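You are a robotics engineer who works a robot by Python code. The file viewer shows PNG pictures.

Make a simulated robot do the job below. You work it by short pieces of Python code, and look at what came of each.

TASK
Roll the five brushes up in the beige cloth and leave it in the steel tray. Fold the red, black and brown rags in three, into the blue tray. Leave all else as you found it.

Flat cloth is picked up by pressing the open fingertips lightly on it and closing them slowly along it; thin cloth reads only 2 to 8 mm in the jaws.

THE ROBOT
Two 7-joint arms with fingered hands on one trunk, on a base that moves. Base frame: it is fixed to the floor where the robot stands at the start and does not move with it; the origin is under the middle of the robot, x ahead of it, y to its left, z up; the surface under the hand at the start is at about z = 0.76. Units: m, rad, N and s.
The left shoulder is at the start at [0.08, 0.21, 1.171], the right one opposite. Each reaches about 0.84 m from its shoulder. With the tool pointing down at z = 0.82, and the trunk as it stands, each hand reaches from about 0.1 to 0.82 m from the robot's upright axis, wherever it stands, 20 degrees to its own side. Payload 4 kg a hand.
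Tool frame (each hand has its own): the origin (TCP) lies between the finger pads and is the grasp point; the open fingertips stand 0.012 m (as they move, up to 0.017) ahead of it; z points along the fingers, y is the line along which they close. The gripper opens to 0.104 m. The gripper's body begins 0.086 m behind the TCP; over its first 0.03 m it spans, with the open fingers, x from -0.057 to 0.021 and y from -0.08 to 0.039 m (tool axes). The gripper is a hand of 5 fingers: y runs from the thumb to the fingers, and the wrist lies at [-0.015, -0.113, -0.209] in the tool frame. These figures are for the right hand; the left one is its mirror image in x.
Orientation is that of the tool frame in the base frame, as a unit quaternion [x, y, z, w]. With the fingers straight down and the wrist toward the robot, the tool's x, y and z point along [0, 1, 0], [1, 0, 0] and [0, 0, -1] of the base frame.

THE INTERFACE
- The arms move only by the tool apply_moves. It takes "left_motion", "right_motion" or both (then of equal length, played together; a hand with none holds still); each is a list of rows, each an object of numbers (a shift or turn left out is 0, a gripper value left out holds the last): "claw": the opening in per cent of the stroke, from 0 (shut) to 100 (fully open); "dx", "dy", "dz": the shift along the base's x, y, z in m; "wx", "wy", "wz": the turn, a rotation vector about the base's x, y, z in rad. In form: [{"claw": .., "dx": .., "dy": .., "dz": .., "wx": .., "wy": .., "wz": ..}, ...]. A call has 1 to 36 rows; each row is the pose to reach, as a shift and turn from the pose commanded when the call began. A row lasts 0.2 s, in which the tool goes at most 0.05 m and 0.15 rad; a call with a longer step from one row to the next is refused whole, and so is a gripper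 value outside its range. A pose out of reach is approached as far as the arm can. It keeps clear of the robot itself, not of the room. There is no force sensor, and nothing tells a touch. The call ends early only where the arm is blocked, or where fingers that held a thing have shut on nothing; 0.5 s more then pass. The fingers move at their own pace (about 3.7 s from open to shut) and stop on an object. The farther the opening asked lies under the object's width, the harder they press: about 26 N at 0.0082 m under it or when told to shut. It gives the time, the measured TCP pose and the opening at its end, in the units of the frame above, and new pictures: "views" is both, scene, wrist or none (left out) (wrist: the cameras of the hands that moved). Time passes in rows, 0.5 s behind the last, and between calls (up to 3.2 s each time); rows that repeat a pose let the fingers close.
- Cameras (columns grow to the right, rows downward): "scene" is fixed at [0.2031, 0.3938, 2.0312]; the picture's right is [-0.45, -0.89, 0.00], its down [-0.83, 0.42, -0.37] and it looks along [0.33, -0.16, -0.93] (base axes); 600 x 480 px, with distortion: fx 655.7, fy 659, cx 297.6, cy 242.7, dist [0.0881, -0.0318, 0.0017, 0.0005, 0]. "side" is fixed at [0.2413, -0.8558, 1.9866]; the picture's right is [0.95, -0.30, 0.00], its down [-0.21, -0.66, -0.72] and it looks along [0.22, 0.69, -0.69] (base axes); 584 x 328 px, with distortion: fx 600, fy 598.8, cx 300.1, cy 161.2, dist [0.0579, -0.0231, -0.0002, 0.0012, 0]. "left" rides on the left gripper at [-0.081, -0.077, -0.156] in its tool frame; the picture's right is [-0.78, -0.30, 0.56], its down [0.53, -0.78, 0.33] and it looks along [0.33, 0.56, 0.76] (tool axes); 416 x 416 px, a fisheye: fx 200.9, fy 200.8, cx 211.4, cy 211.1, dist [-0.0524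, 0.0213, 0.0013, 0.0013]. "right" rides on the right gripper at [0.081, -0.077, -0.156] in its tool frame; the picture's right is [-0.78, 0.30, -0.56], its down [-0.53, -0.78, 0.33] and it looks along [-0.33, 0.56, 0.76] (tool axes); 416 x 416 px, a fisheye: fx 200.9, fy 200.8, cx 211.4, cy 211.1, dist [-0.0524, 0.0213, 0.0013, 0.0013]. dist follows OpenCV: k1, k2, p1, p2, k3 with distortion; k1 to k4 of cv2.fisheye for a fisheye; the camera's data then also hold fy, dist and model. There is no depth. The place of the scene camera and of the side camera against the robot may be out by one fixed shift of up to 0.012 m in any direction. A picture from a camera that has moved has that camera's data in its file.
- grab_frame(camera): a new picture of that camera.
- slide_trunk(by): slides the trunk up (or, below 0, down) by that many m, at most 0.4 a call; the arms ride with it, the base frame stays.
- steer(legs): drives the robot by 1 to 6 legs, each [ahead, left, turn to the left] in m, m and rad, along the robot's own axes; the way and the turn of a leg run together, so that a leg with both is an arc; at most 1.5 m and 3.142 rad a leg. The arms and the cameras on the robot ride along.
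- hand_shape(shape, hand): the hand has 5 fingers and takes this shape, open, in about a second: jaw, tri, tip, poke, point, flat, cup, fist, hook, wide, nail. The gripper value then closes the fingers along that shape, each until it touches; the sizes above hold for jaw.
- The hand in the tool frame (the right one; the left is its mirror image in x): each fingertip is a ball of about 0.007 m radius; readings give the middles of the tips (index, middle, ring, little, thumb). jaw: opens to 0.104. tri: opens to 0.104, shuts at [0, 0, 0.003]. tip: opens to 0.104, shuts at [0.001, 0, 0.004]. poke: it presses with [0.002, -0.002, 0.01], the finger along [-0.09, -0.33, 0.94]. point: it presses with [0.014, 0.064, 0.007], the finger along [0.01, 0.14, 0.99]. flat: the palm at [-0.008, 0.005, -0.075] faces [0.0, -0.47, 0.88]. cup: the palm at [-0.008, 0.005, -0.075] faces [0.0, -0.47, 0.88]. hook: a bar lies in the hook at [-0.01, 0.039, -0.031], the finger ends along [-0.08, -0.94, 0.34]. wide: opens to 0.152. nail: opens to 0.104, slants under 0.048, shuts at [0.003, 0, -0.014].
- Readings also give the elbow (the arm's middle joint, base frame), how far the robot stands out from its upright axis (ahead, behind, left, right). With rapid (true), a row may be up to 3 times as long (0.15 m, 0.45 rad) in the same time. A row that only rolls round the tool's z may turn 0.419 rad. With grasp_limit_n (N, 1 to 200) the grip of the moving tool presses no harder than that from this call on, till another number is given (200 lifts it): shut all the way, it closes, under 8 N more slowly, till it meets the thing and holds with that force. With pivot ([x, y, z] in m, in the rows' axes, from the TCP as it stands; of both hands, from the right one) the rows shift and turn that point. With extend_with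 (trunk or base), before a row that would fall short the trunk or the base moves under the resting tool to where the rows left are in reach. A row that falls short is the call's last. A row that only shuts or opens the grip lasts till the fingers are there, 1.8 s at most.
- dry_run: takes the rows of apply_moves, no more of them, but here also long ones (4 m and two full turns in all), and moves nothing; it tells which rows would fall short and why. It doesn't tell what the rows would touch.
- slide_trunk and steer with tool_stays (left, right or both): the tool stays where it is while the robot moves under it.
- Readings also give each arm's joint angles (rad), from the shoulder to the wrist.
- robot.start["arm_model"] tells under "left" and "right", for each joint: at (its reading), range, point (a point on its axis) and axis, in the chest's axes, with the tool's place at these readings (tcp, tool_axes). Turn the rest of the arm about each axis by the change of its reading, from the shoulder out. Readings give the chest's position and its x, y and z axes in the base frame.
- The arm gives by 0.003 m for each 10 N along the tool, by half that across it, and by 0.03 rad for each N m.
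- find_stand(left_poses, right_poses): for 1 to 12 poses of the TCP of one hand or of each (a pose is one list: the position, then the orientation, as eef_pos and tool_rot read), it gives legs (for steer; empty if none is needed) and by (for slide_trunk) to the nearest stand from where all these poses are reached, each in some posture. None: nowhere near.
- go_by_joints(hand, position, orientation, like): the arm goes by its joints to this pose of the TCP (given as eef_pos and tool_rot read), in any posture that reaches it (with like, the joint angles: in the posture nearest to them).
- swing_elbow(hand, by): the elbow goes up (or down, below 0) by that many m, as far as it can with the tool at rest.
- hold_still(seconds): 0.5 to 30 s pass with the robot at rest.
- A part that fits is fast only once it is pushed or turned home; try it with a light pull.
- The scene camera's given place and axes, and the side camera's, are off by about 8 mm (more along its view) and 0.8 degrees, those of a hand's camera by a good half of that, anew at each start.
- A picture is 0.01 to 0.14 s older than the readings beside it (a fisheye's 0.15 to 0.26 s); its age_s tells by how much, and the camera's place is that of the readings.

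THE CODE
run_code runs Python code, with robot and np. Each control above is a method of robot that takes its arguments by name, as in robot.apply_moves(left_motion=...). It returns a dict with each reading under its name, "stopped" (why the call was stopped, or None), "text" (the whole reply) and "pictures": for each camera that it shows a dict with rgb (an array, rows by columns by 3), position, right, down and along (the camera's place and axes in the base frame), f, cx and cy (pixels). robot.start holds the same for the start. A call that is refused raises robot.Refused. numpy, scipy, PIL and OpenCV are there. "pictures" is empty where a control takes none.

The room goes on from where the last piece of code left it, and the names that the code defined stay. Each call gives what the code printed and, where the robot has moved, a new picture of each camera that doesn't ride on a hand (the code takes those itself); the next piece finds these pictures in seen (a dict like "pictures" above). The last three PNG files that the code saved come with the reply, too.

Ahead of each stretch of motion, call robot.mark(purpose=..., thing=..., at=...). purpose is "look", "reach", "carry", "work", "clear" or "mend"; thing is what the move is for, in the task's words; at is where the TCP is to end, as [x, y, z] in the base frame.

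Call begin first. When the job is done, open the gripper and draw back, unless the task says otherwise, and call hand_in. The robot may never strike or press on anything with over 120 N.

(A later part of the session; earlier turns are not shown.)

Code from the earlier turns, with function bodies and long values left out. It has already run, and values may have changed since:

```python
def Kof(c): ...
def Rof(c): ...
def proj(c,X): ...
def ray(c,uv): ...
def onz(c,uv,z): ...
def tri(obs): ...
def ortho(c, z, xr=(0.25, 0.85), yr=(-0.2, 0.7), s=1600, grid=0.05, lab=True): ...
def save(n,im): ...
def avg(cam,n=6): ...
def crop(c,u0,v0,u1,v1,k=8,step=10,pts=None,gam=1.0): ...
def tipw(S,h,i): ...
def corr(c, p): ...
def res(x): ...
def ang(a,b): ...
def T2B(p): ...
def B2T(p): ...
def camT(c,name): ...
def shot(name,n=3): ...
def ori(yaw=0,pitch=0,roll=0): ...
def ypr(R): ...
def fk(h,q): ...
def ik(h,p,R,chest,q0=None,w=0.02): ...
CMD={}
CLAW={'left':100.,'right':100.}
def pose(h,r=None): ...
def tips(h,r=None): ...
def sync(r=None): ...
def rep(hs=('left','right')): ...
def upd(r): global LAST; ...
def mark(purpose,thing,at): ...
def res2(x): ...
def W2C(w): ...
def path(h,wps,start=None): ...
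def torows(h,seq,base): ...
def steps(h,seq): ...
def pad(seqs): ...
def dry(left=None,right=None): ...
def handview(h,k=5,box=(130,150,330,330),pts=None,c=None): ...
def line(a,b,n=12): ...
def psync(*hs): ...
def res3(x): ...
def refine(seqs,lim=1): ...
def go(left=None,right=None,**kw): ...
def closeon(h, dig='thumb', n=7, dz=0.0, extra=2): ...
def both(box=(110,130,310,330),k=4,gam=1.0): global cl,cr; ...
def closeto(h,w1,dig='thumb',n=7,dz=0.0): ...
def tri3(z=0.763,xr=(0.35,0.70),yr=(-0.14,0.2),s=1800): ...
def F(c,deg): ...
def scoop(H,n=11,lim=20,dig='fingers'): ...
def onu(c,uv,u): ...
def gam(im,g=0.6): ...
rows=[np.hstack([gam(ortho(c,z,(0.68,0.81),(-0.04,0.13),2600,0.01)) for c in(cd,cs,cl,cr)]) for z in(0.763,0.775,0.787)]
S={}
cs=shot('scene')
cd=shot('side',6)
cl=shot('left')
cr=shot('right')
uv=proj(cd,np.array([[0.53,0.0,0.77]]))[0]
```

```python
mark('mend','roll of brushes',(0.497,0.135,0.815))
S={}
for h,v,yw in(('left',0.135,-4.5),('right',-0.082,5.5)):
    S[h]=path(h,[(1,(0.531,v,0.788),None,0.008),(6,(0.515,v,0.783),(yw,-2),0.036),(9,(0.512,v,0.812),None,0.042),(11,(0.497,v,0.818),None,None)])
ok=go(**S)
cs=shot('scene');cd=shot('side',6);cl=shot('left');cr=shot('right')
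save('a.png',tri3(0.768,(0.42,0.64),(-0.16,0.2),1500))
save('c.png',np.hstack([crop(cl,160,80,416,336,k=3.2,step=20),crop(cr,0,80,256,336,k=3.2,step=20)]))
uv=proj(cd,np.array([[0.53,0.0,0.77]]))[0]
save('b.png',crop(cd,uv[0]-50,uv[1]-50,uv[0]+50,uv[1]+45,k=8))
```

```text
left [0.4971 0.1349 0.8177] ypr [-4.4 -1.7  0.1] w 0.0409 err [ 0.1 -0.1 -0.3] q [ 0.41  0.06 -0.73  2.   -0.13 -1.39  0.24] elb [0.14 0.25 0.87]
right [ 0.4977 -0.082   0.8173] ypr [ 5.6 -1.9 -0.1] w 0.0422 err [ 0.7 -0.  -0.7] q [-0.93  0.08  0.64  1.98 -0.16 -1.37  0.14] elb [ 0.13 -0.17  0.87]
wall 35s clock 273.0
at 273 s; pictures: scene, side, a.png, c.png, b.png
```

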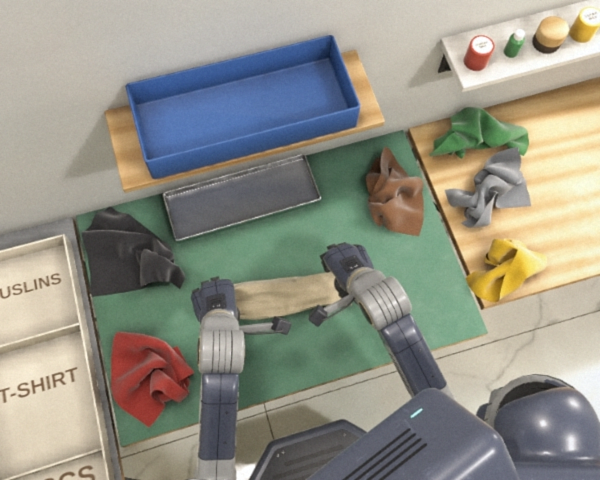

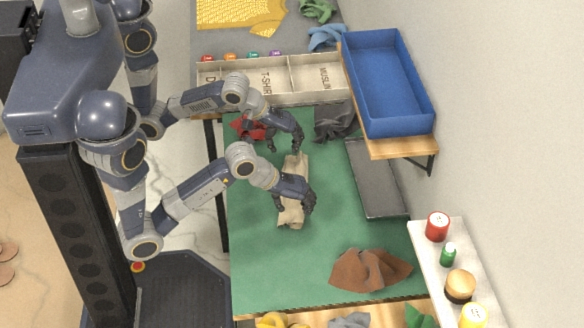

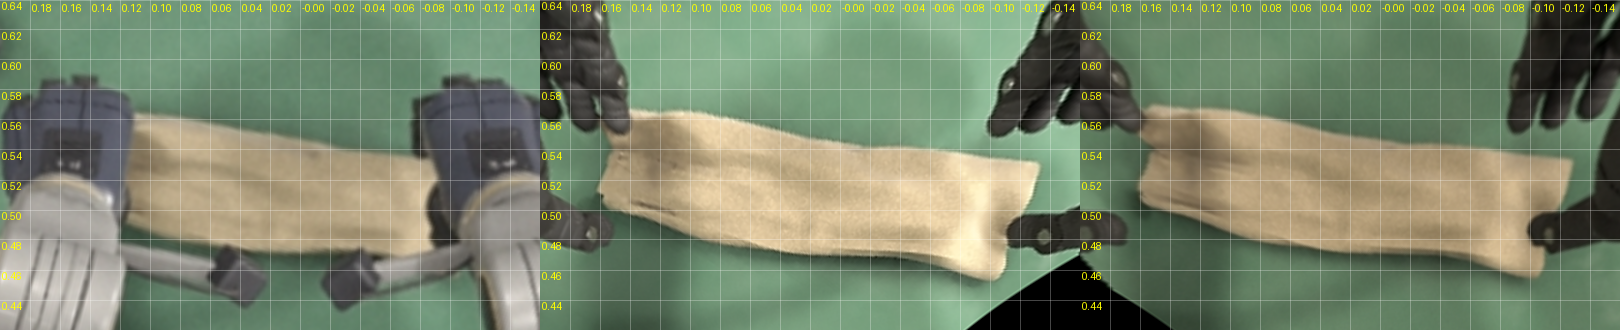

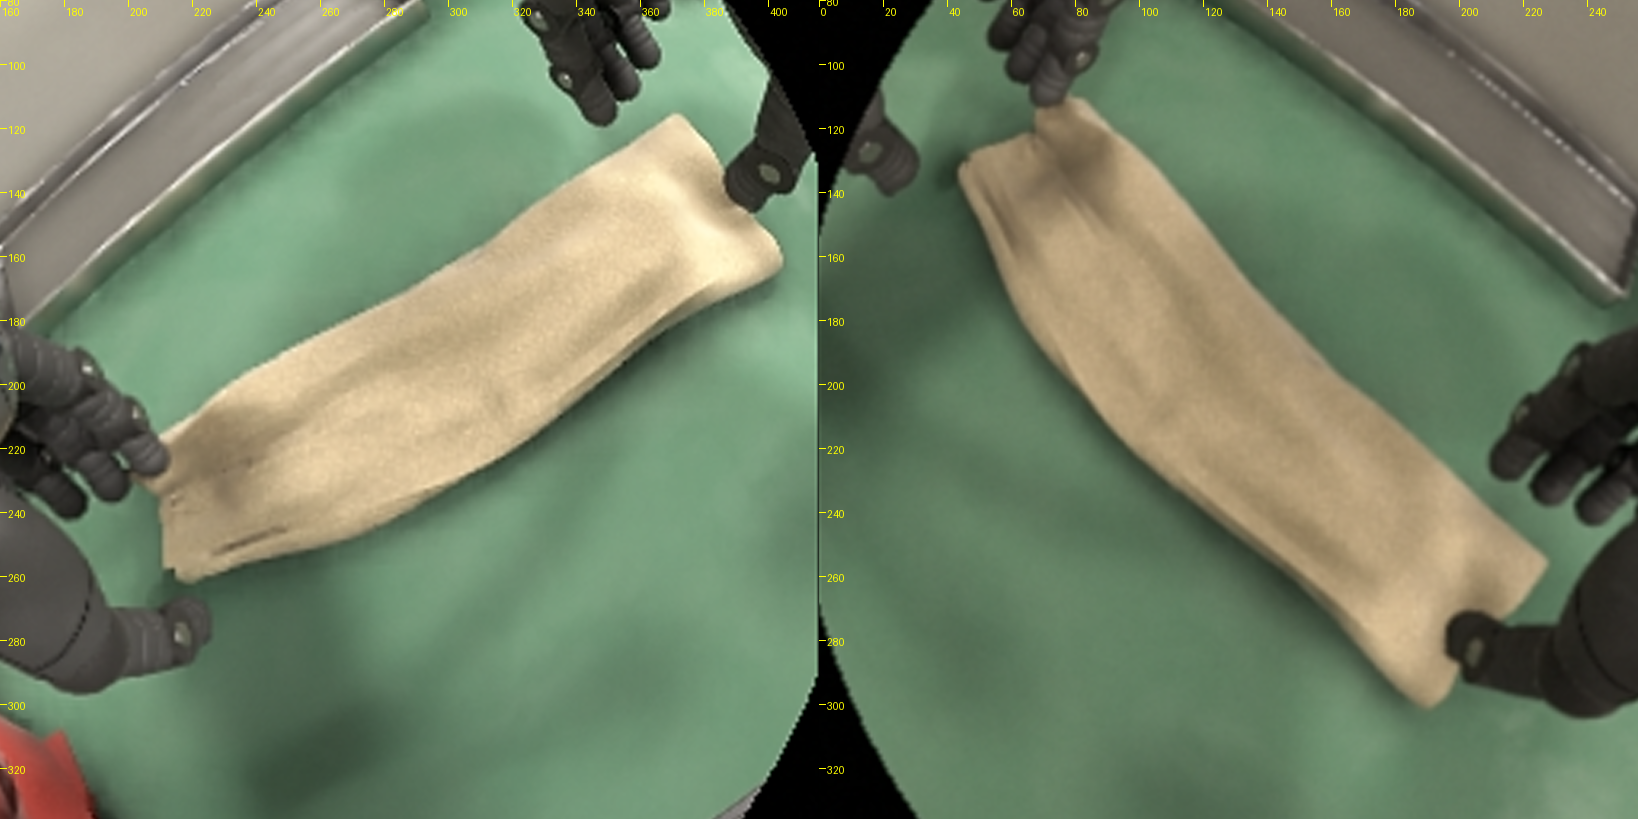

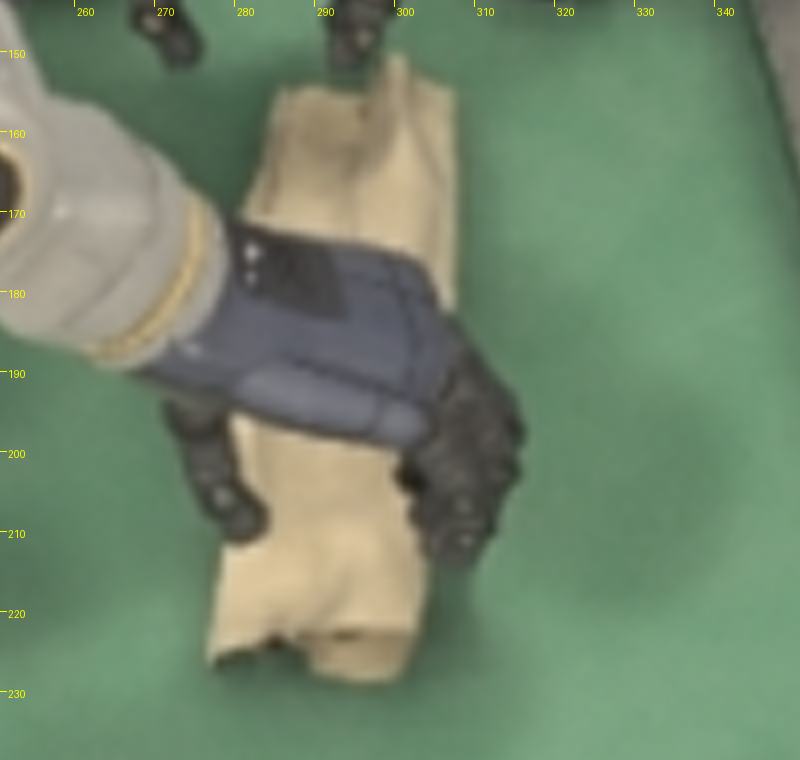

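```python
mark('mend','beige cloth',(0.515,0.136,0.77))
H={'left':((0.505,0.136,0.7668),-9,-2.0,0.024),'right':((0.468,-0.088,0.7678),0,-2.0,0.026)}
S={}
for h,(p,yw,pt,w) in H.items():
    p=np.array(p)
    s=path(h,[(3,np.r_[p[:2],0.795],(yw,pt),w),(5,np.r_[p[:2],p[2]+0.008],None,None),(7,p,None,None)])
    c0,k0=CMD[h],CLAW[h];CMD[h]=(s[-1][0],s[-1][1]);CLAW[h]=s[-1][2]
    s+=closeto(h,0.0,'fingers',8);CMD[h],CLAW[h]=c0,k0
    S[h]=s
go(**S,grasp_limit_n=20)
for h in S: print(h,np.round(tips(h)[[0,1,4]],4).tolist())
im=both((110,130,310,330),4);save('b.png',im)
cd=shot('side',6);save('c.png',crop(cd,uv[0]-50,uv[1]-50,uv[0]+50,uv[1]+45,k=8))
```

```text
left [0.5167 0.1341 0.7701] ypr [-8.9 -2.3  0.1] w 0.0043 err [-0.2 -0.1  3.3] q [ 0.44  0.04 -0.69  1.83 -0.05 -1.18  0.12] elb [0.13 0.24 0.87]
right [ 0.481  -0.0876  0.7715] ypr [-0.1 -2.3  0.2] w 0.0077 err [-0.   0.4  3.7] q [-0.97 -0.08  0.57  1.92 -0.22 -1.22  0.41] elb [ 0.1  -0.21  0.87]
wall 91s clock 276.5
left [[0.5225, 0.1268, 0.7672], [0.5231, 0.1443, 0.7678], [0.5147, 0.1341, 0.7703]]
right [[0.4907, -0.0804, 0.7688], [0.4894, -0.0985, 0.7694], [0.4778, -0.0858, 0.7711]]
at 277 s; pictures: scene, side, b.png, c.png
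```

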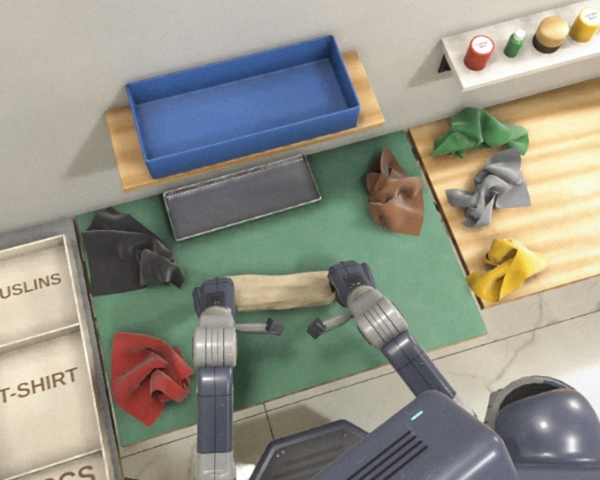

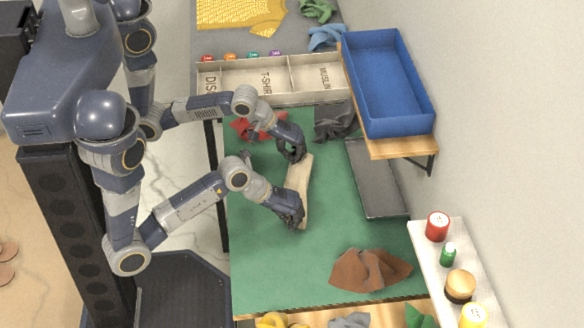

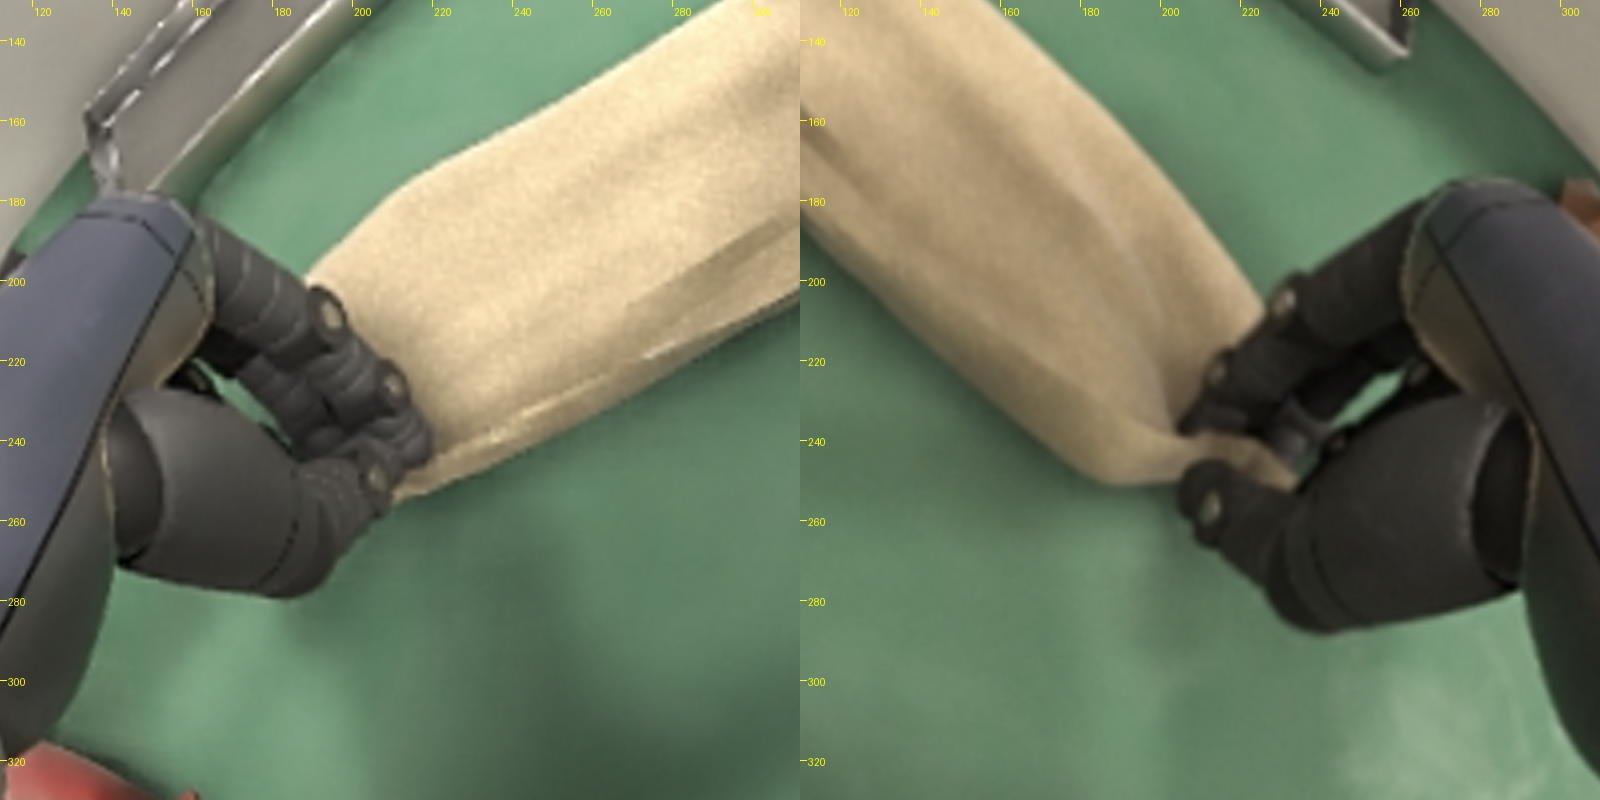

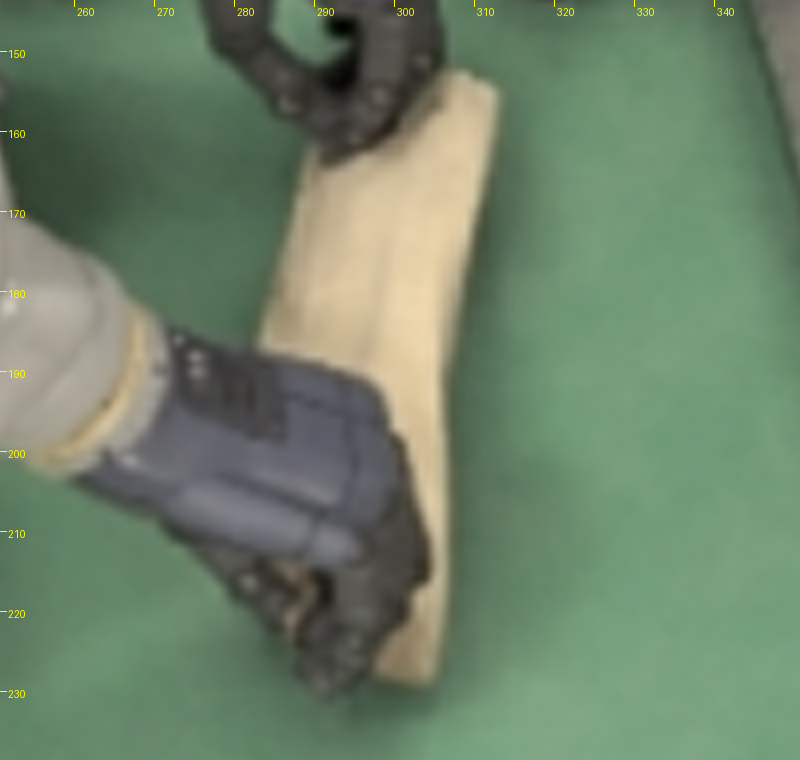

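```python
mark('mend','beige cloth',(0.517,0.134,0.80))
L=path('left',[(2,(0.516,0.134,0.780),None,0.0),(5,(0.517,0.134,0.802),None,None)])
R_=path('right',[(2,(0.481,-0.088,0.781),None,0.0),(5,(0.482,-0.088,0.802),None,None)])
go(L,R_)
im=both((110,130,310,330),4);save('b.png',im)
cd=shot('side',6);save('c.png',crop(cd,uv[0]-50,uv[1]-50,uv[0]+50,uv[1]+45,k=8))
```

```text
left [0.5169 0.1338 0.802 ] ypr [-8.9 -1.9  0.1] w 0.0000 err [-0.1 -0.2 -0. ] q [ 0.42  0.1  -0.7   1.9  -0.03 -1.31  0.15] elb [0.14 0.25 0.87]
right [ 0.4829 -0.0876  0.8017] ypr [-0.1 -2.   0. ] w 0.0015 err [ 0.9  0.4 -0.3] q [-0.95 -0.01  0.58  1.99 -0.22 -1.34  0.34] elb [ 0.11 -0.2   0.87]
wall 39s clock 278.7
at 279 s; pictures: scene, side, b.png, c.png
```

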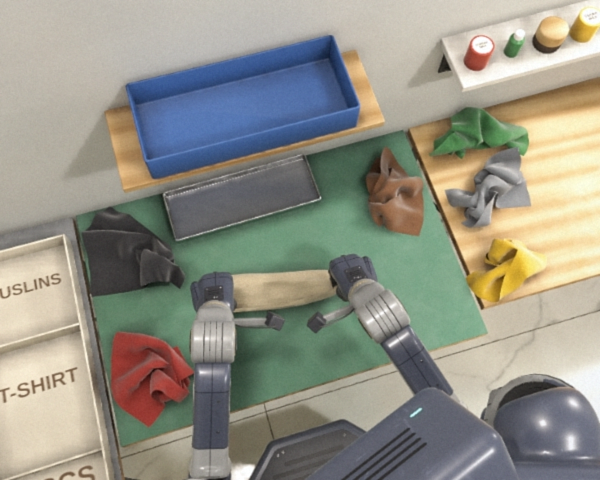

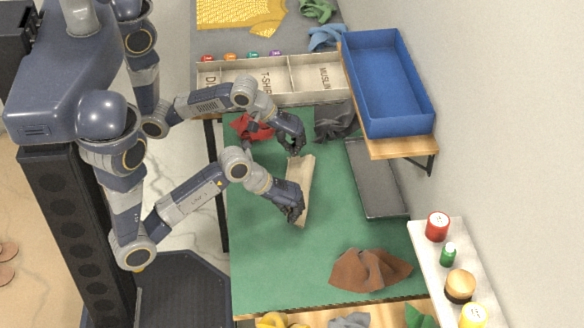

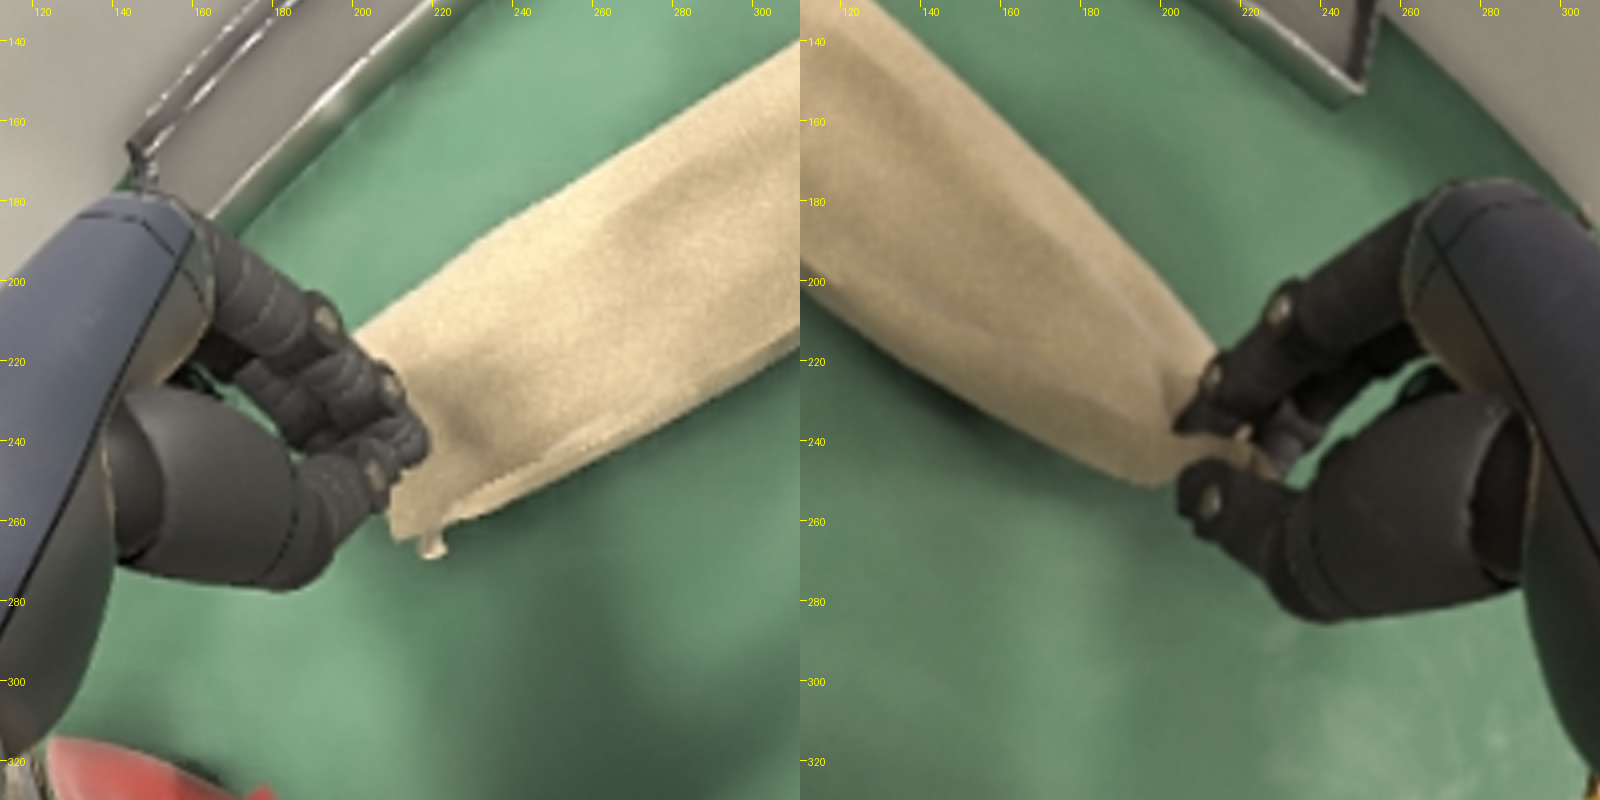

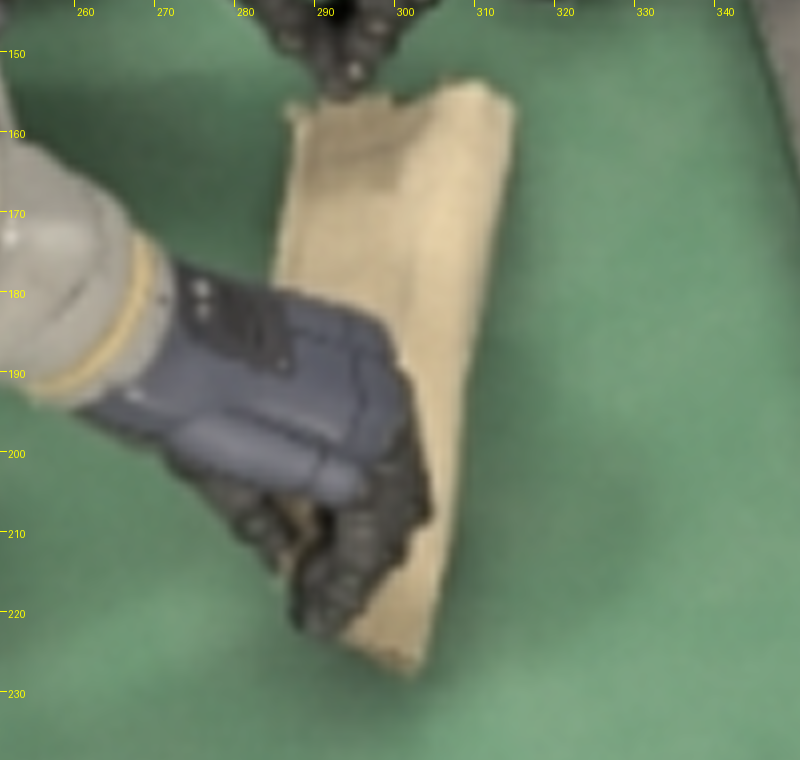

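```python
cs=shot('scene')
save('a.png',np.hstack([ortho(c,0.765,(0.46,0.62),(0.02,0.2),3200,0.01) for c in(cd,cl,cr)]))
save('c.png',np.hstack([crop(cl,190,200,290,290,k=8),crop(cr,30,90,130,180,k=8)]))
```

```text
at 279 s; pictures: a.png, c.png
```

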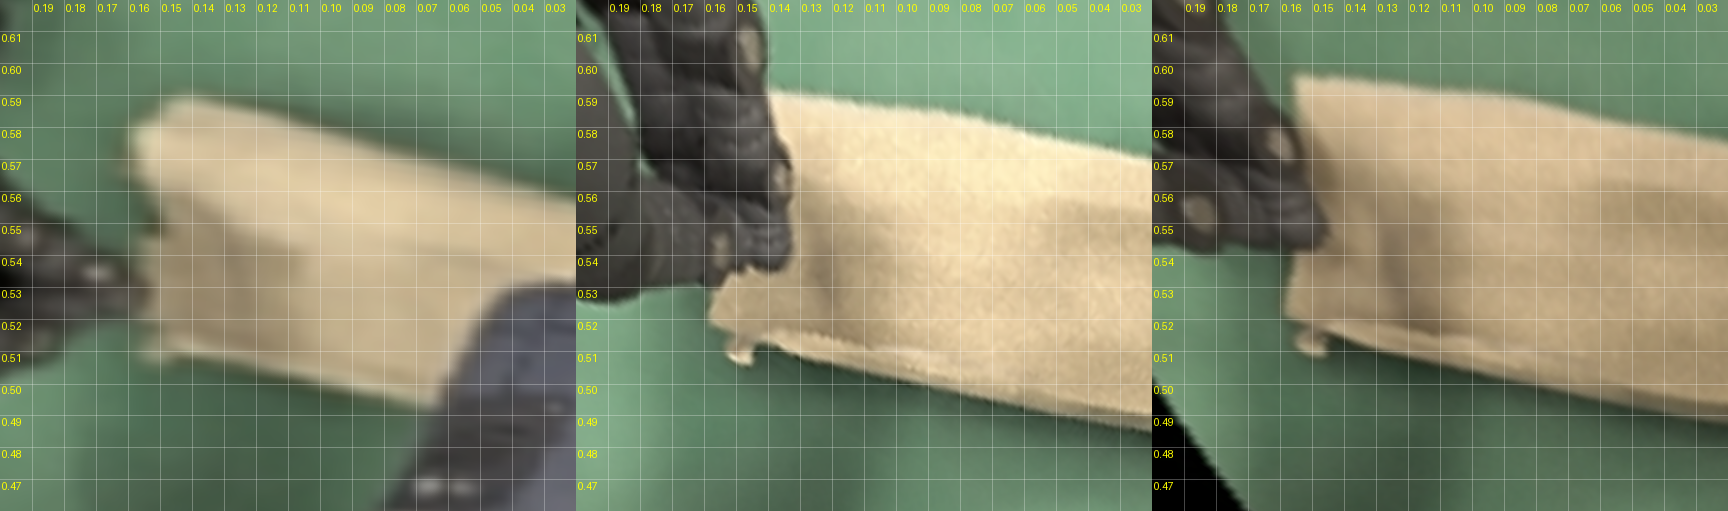

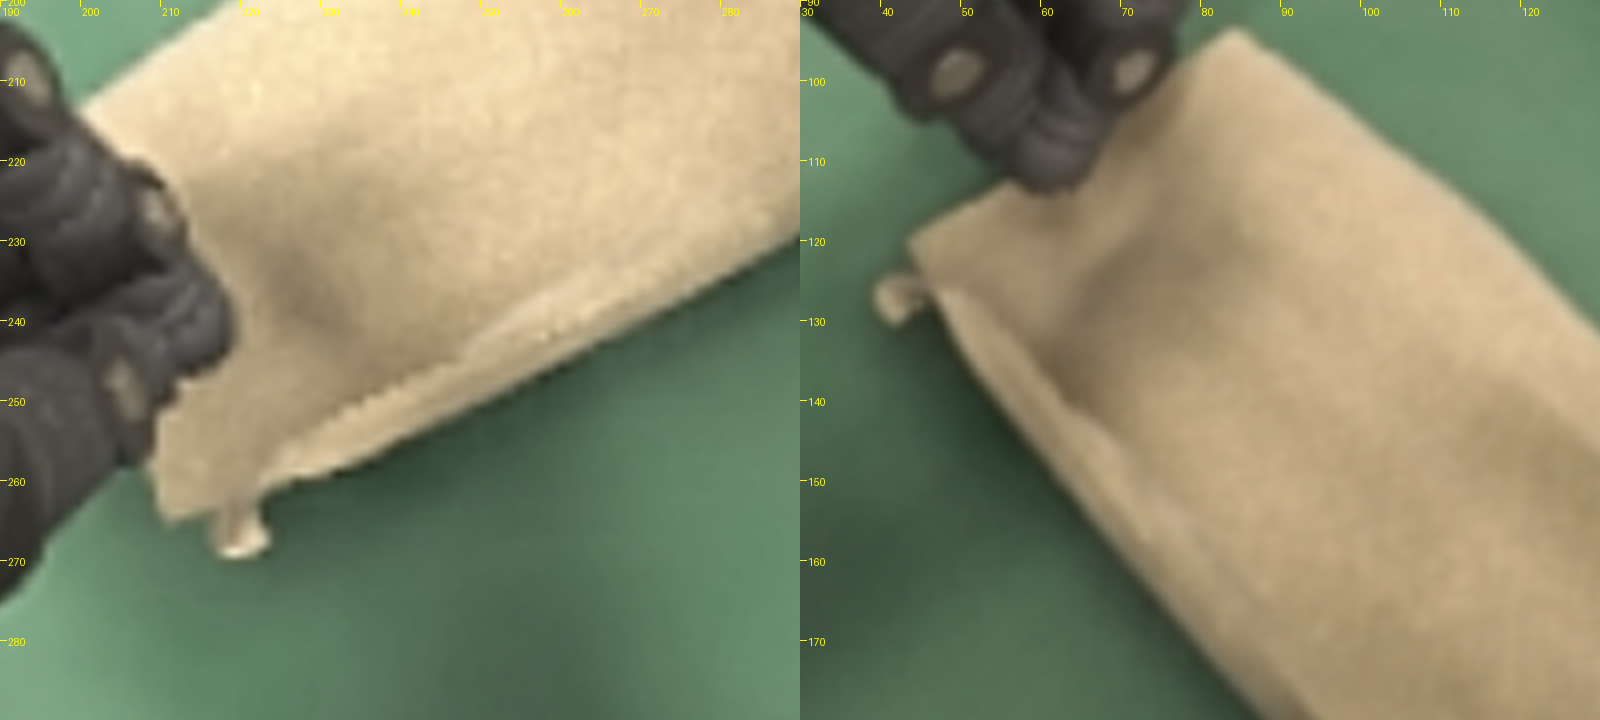

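```python
def pinch_seq(h,p,yw,pt,w,pre=None,n=None,dig='fingers',zh=0.795,t0=3):
    p=np.array(p,float);n=n or max(7,int(round(w/0.0038)))
    s=path(h,(pre or [])+[(t0,np.r_[p[:2],max(zh,p[2]+0.012)],(yw,pt),w),(t0+2,np.r_[p[:2],p[2]+0.008],None,None),(t0+4,p,None,None)])
    c0,k0=CMD[h],CLAW[h];CMD[h]=(s[-1][0],s[-1][1]);CLAW[h]=s[-1][2]
    s+=closeto(h,0.0,dig,n);CMD[h],CLAW[h]=c0,k0
    return s
mark('mend','beige cloth',(0.538,0.131,0.77))
s=pinch_seq('left',(0.5235,0.134,0.7665),-10,-1.8,0.034,t0=6,zh=0.797)
go(left=s,grasp_limit_n=12)
print(np.round(tips('left')[[0,1,4]],4).tolist())
im=both((110,130,310,330),4);save('b.png',im)
save('c.png',np.hstack([crop(cl,190,200,290,290,k=8),crop(cr,30,90,130,180,k=8)]))
```

```text
left [0.5407 0.131  0.7698] ypr [-9.9 -2.1  0. ] w 0.0127 err [ 0.5 -0.1  3.2] q [ 0.47  0.15 -0.76  1.75  0.   -1.18  0.16] elb [0.16 0.26 0.87]
wall 84s clock 283.0
[[0.5481, 0.1233, 0.7684], [0.5546, 0.1397, 0.7689], [0.536, 0.1307, 0.7691]]
at 283 s; pictures: scene, side, b.png, c.png
```

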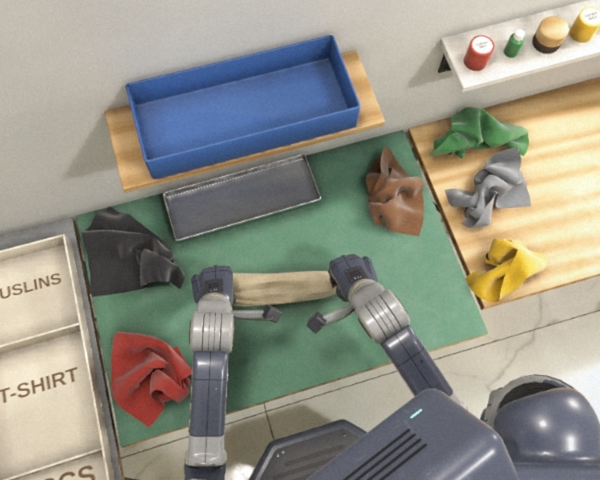

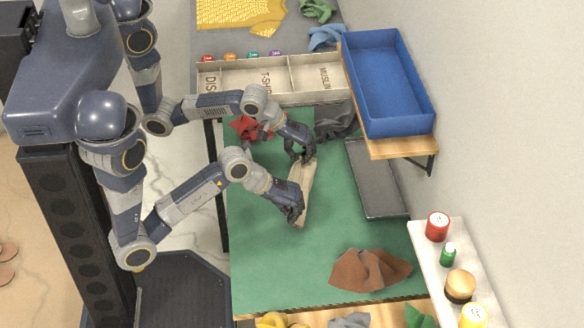

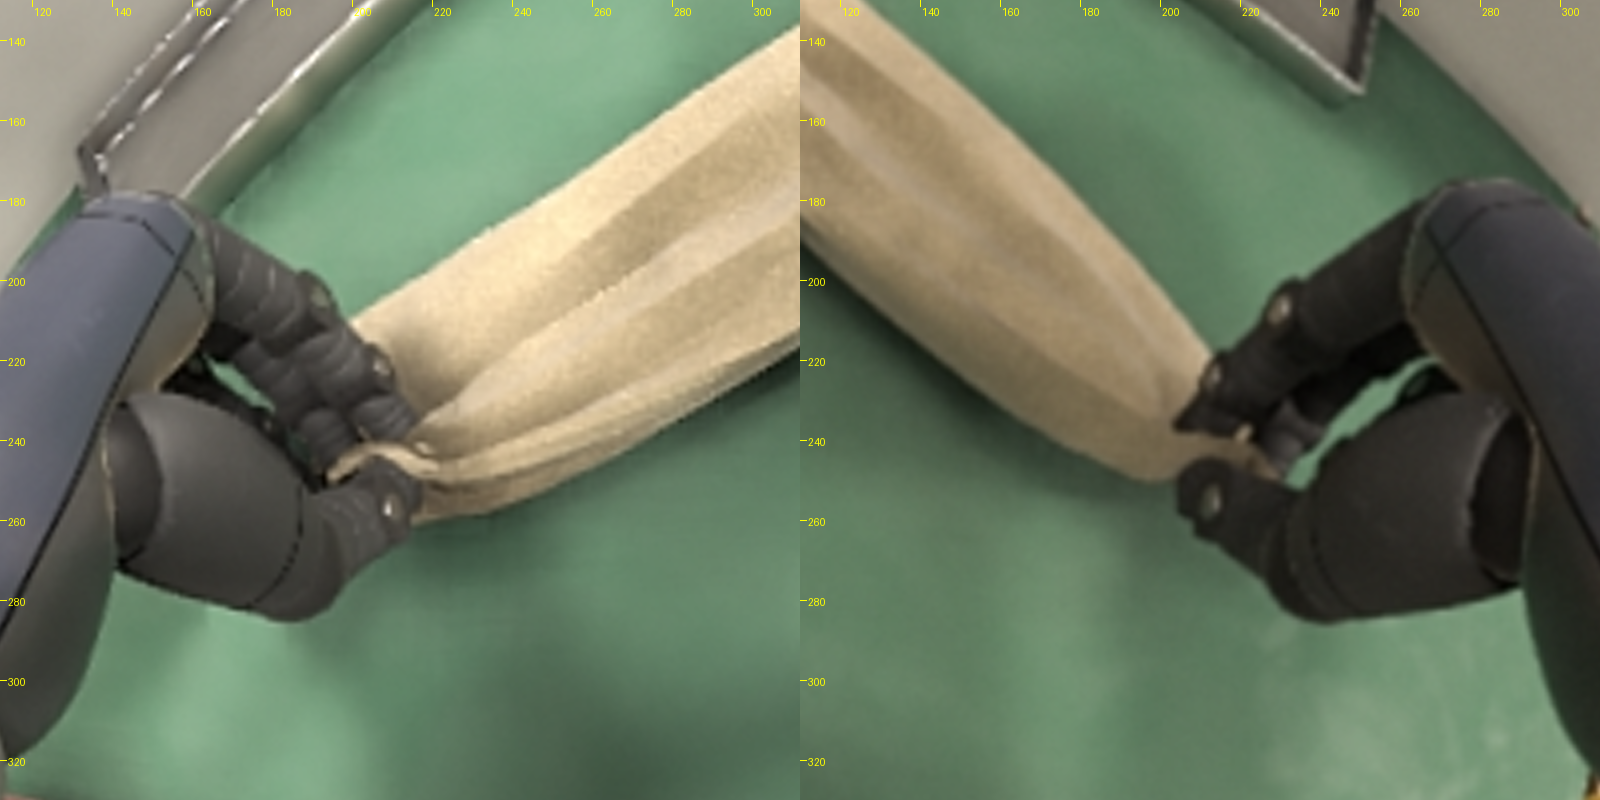

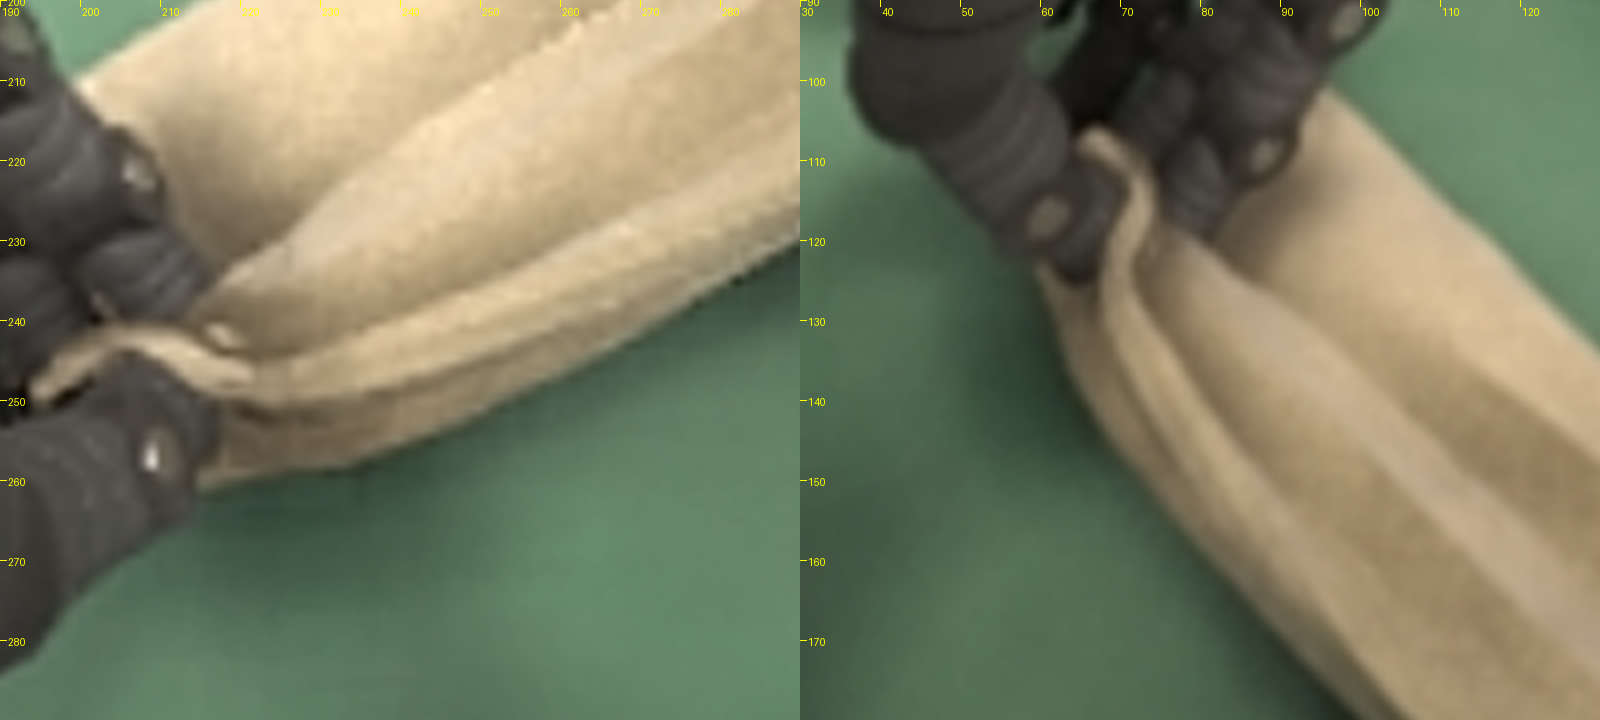

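```python
mark('mend','beige cloth',(0.625,0.125,0.83))
L=path('left',[(2,(0.542,0.131,0.783),None,0.0),(5,(0.555,0.130,0.822),(-10,-4),None),(8,(0.590,0.127,0.840),(-10,-6),None),(11,(0.625,0.124,0.830),(-10,-8),None)])
R_=path('right',[(2,(0.483,-0.088,0.806),None,0.0),(5,(0.503,-0.091,0.826),(0,-4),None),(8,(0.542,-0.095,0.838),(0,-6),None),(11,(0.582,-0.099,0.826),(0,-8),None)])
go(L,R_,grasp_limit_n=12)
cs=shot('scene');cd=shot('side',6);cl=shot('left');cr=shot('right')
save('a.png',tri3(0.772,(0.44,0.68),(-0.16,0.2),1500))
save('c.png',np.hstack([crop(cl,160,120,416,376,k=3.2,step=20),crop(cr,0,120,256,376,k=3.2,step=20)]))
uv=proj(cd,np.array([[0.56,0.0,0.78]]))[0]
save('b.png',crop(cd,uv[0]-50,uv[1]-50,uv[0]+50,uv[1]+50,k=8))
```

```text
left [0.6255 0.1241 0.8298] ypr [-9.9 -8.   0.1] w 0.0050 err [ 0.5  0.1 -0.2] q [ 0.34  0.46 -0.71  1.61  0.11 -1.19  0.27] elb [0.24 0.28 0.89]
right [ 0.5825 -0.0983  0.8258] ypr [ 0.1 -7.9 -0. ] w 0.0000 err [ 0.5  0.7 -0.2] q [-0.85  0.31  0.73  1.76 -0.26 -1.2   0.04] elb [ 0.17 -0.12  0.88]
wall 42s clock 285.7
at 286 s; pictures: scene, side, a.png, c.png, b.png
```

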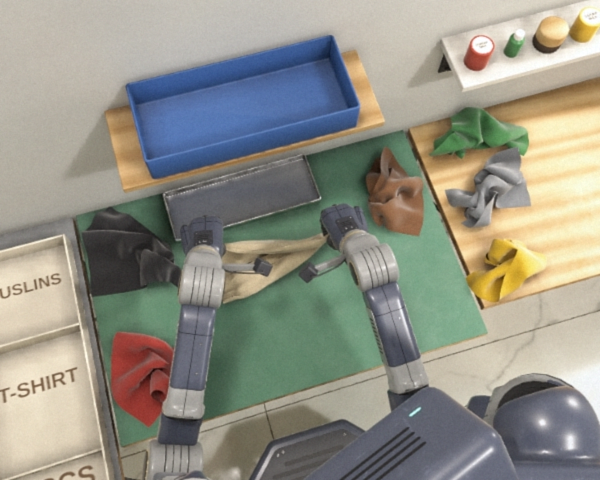

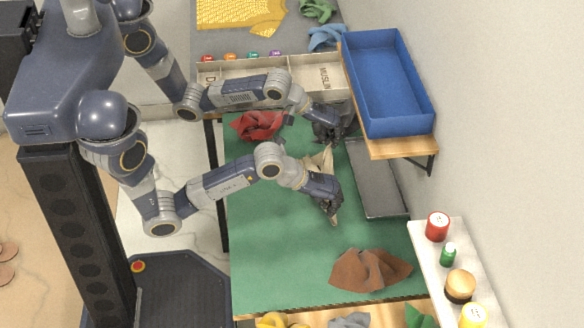

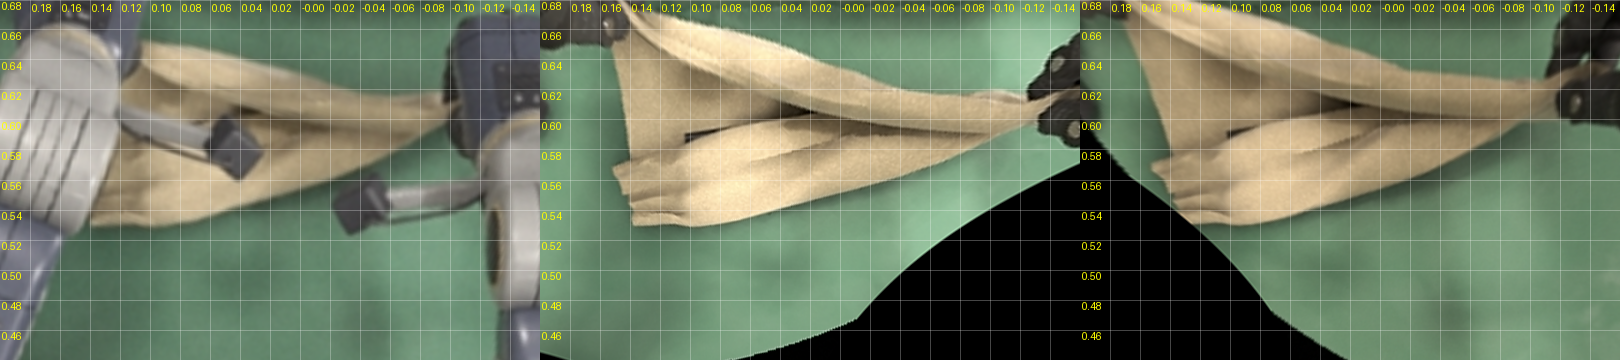

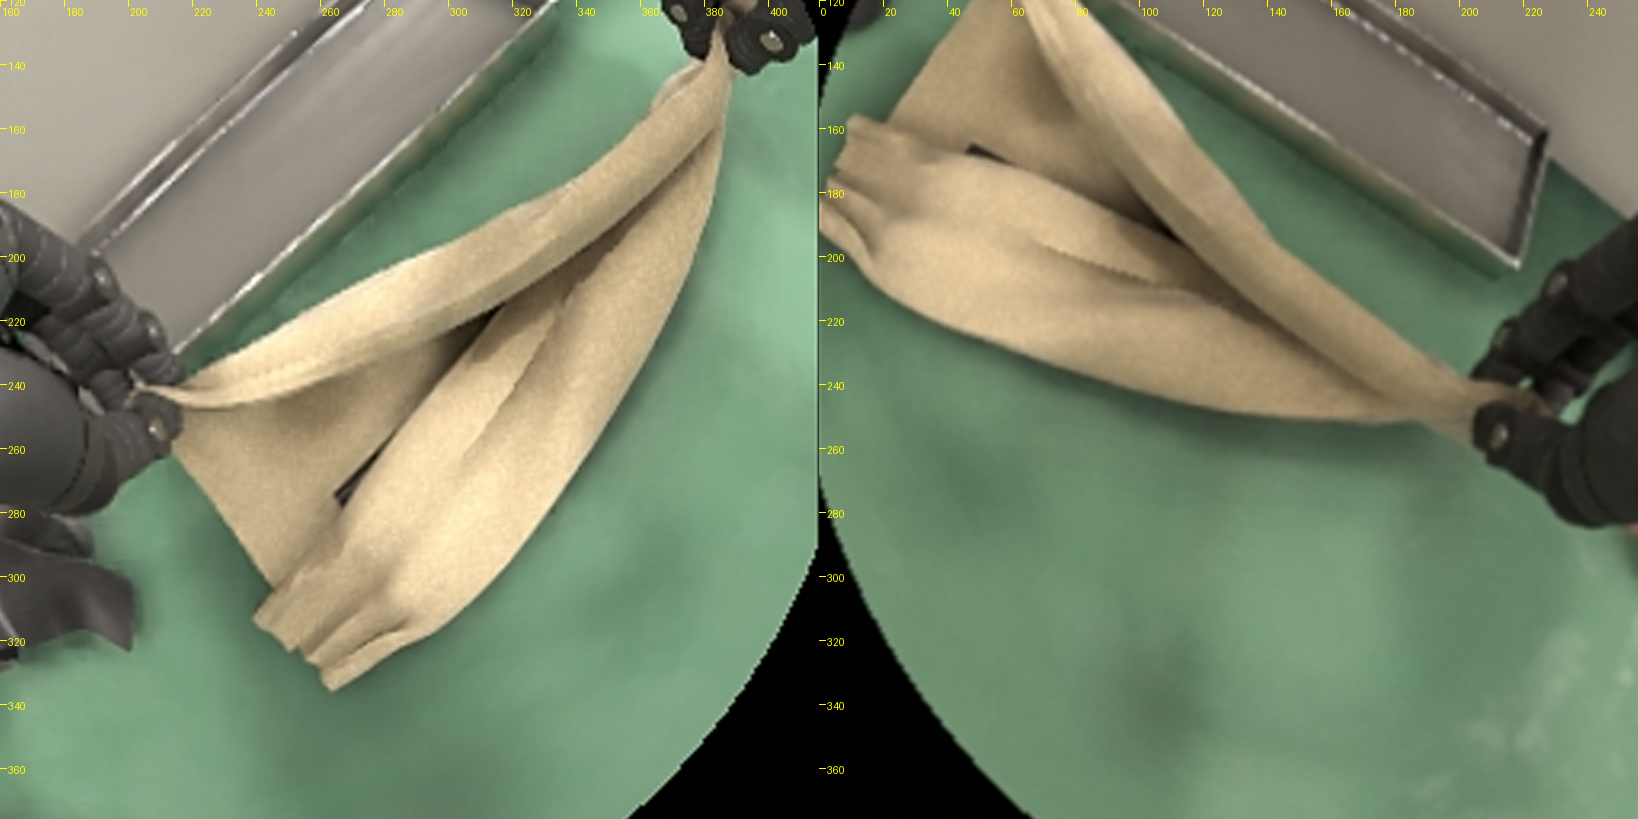

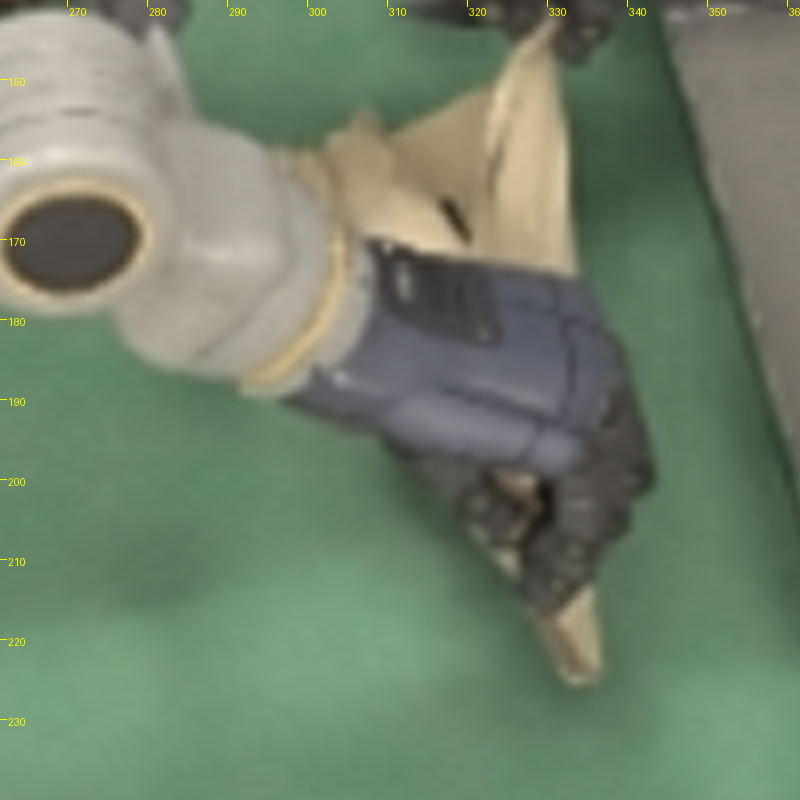

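```python
mark('work','beige cloth',(0.497,0.128,0.785))
L=path('left',[(3,(0.592,0.125,0.848),(-8,-9),None),(7,(0.545,0.127,0.834),(-6,-11),None),(10,(0.512,0.128,0.803),(-4,-13),None),(13,(0.496,0.128,0.785),(-4,-14),None)])
R_=path('right',[(3,(0.562,-0.097,0.824),(2,-9),None),(7,(0.535,-0.095,0.812),(4,-11),None),(10,(0.512,-0.094,0.796),(5,-13),None),(13,(0.500,-0.094,0.785),(5,-14),None)])
go(L,R_,grasp_limit_n=12)
cs=shot('scene');cd=shot('side',6);cl=shot('left');cr=shot('right')
save('a.png',tri3(0.772,(0.44,0.68),(-0.16,0.2),1500))
save('c.png',np.hstack([crop(cl,160,60,416,316,k=3.2,step=20),crop(cr,0,60,256,316,k=3.2,step=20)]))
save('b.png',crop(cd,uv[0]-50,uv[1]-50,uv[0]+50,uv[1]+50,k=8))
```

```text
left [0.4961 0.128  0.7852] ypr [ -4.  -13.9   0.1] w 0.0050 err [0.1 0.  0.2] q [ 0.48 -0.25 -0.7   1.96 -0.28 -0.89  0.15] elb [0.05 0.2  0.88]
right [ 0.5007 -0.0938  0.7847] ypr [  5.1 -14.1  -0.1] w 0.0000 err [ 0.7  0.2 -0.3] q [-1.   -0.21  0.58  1.96 -0.22 -0.94  0.42] elb [ 0.08 -0.25  0.88]
wall 45s clock 288.8
at 289 s; pictures: scene, side, a.png, c.png, b.png
```

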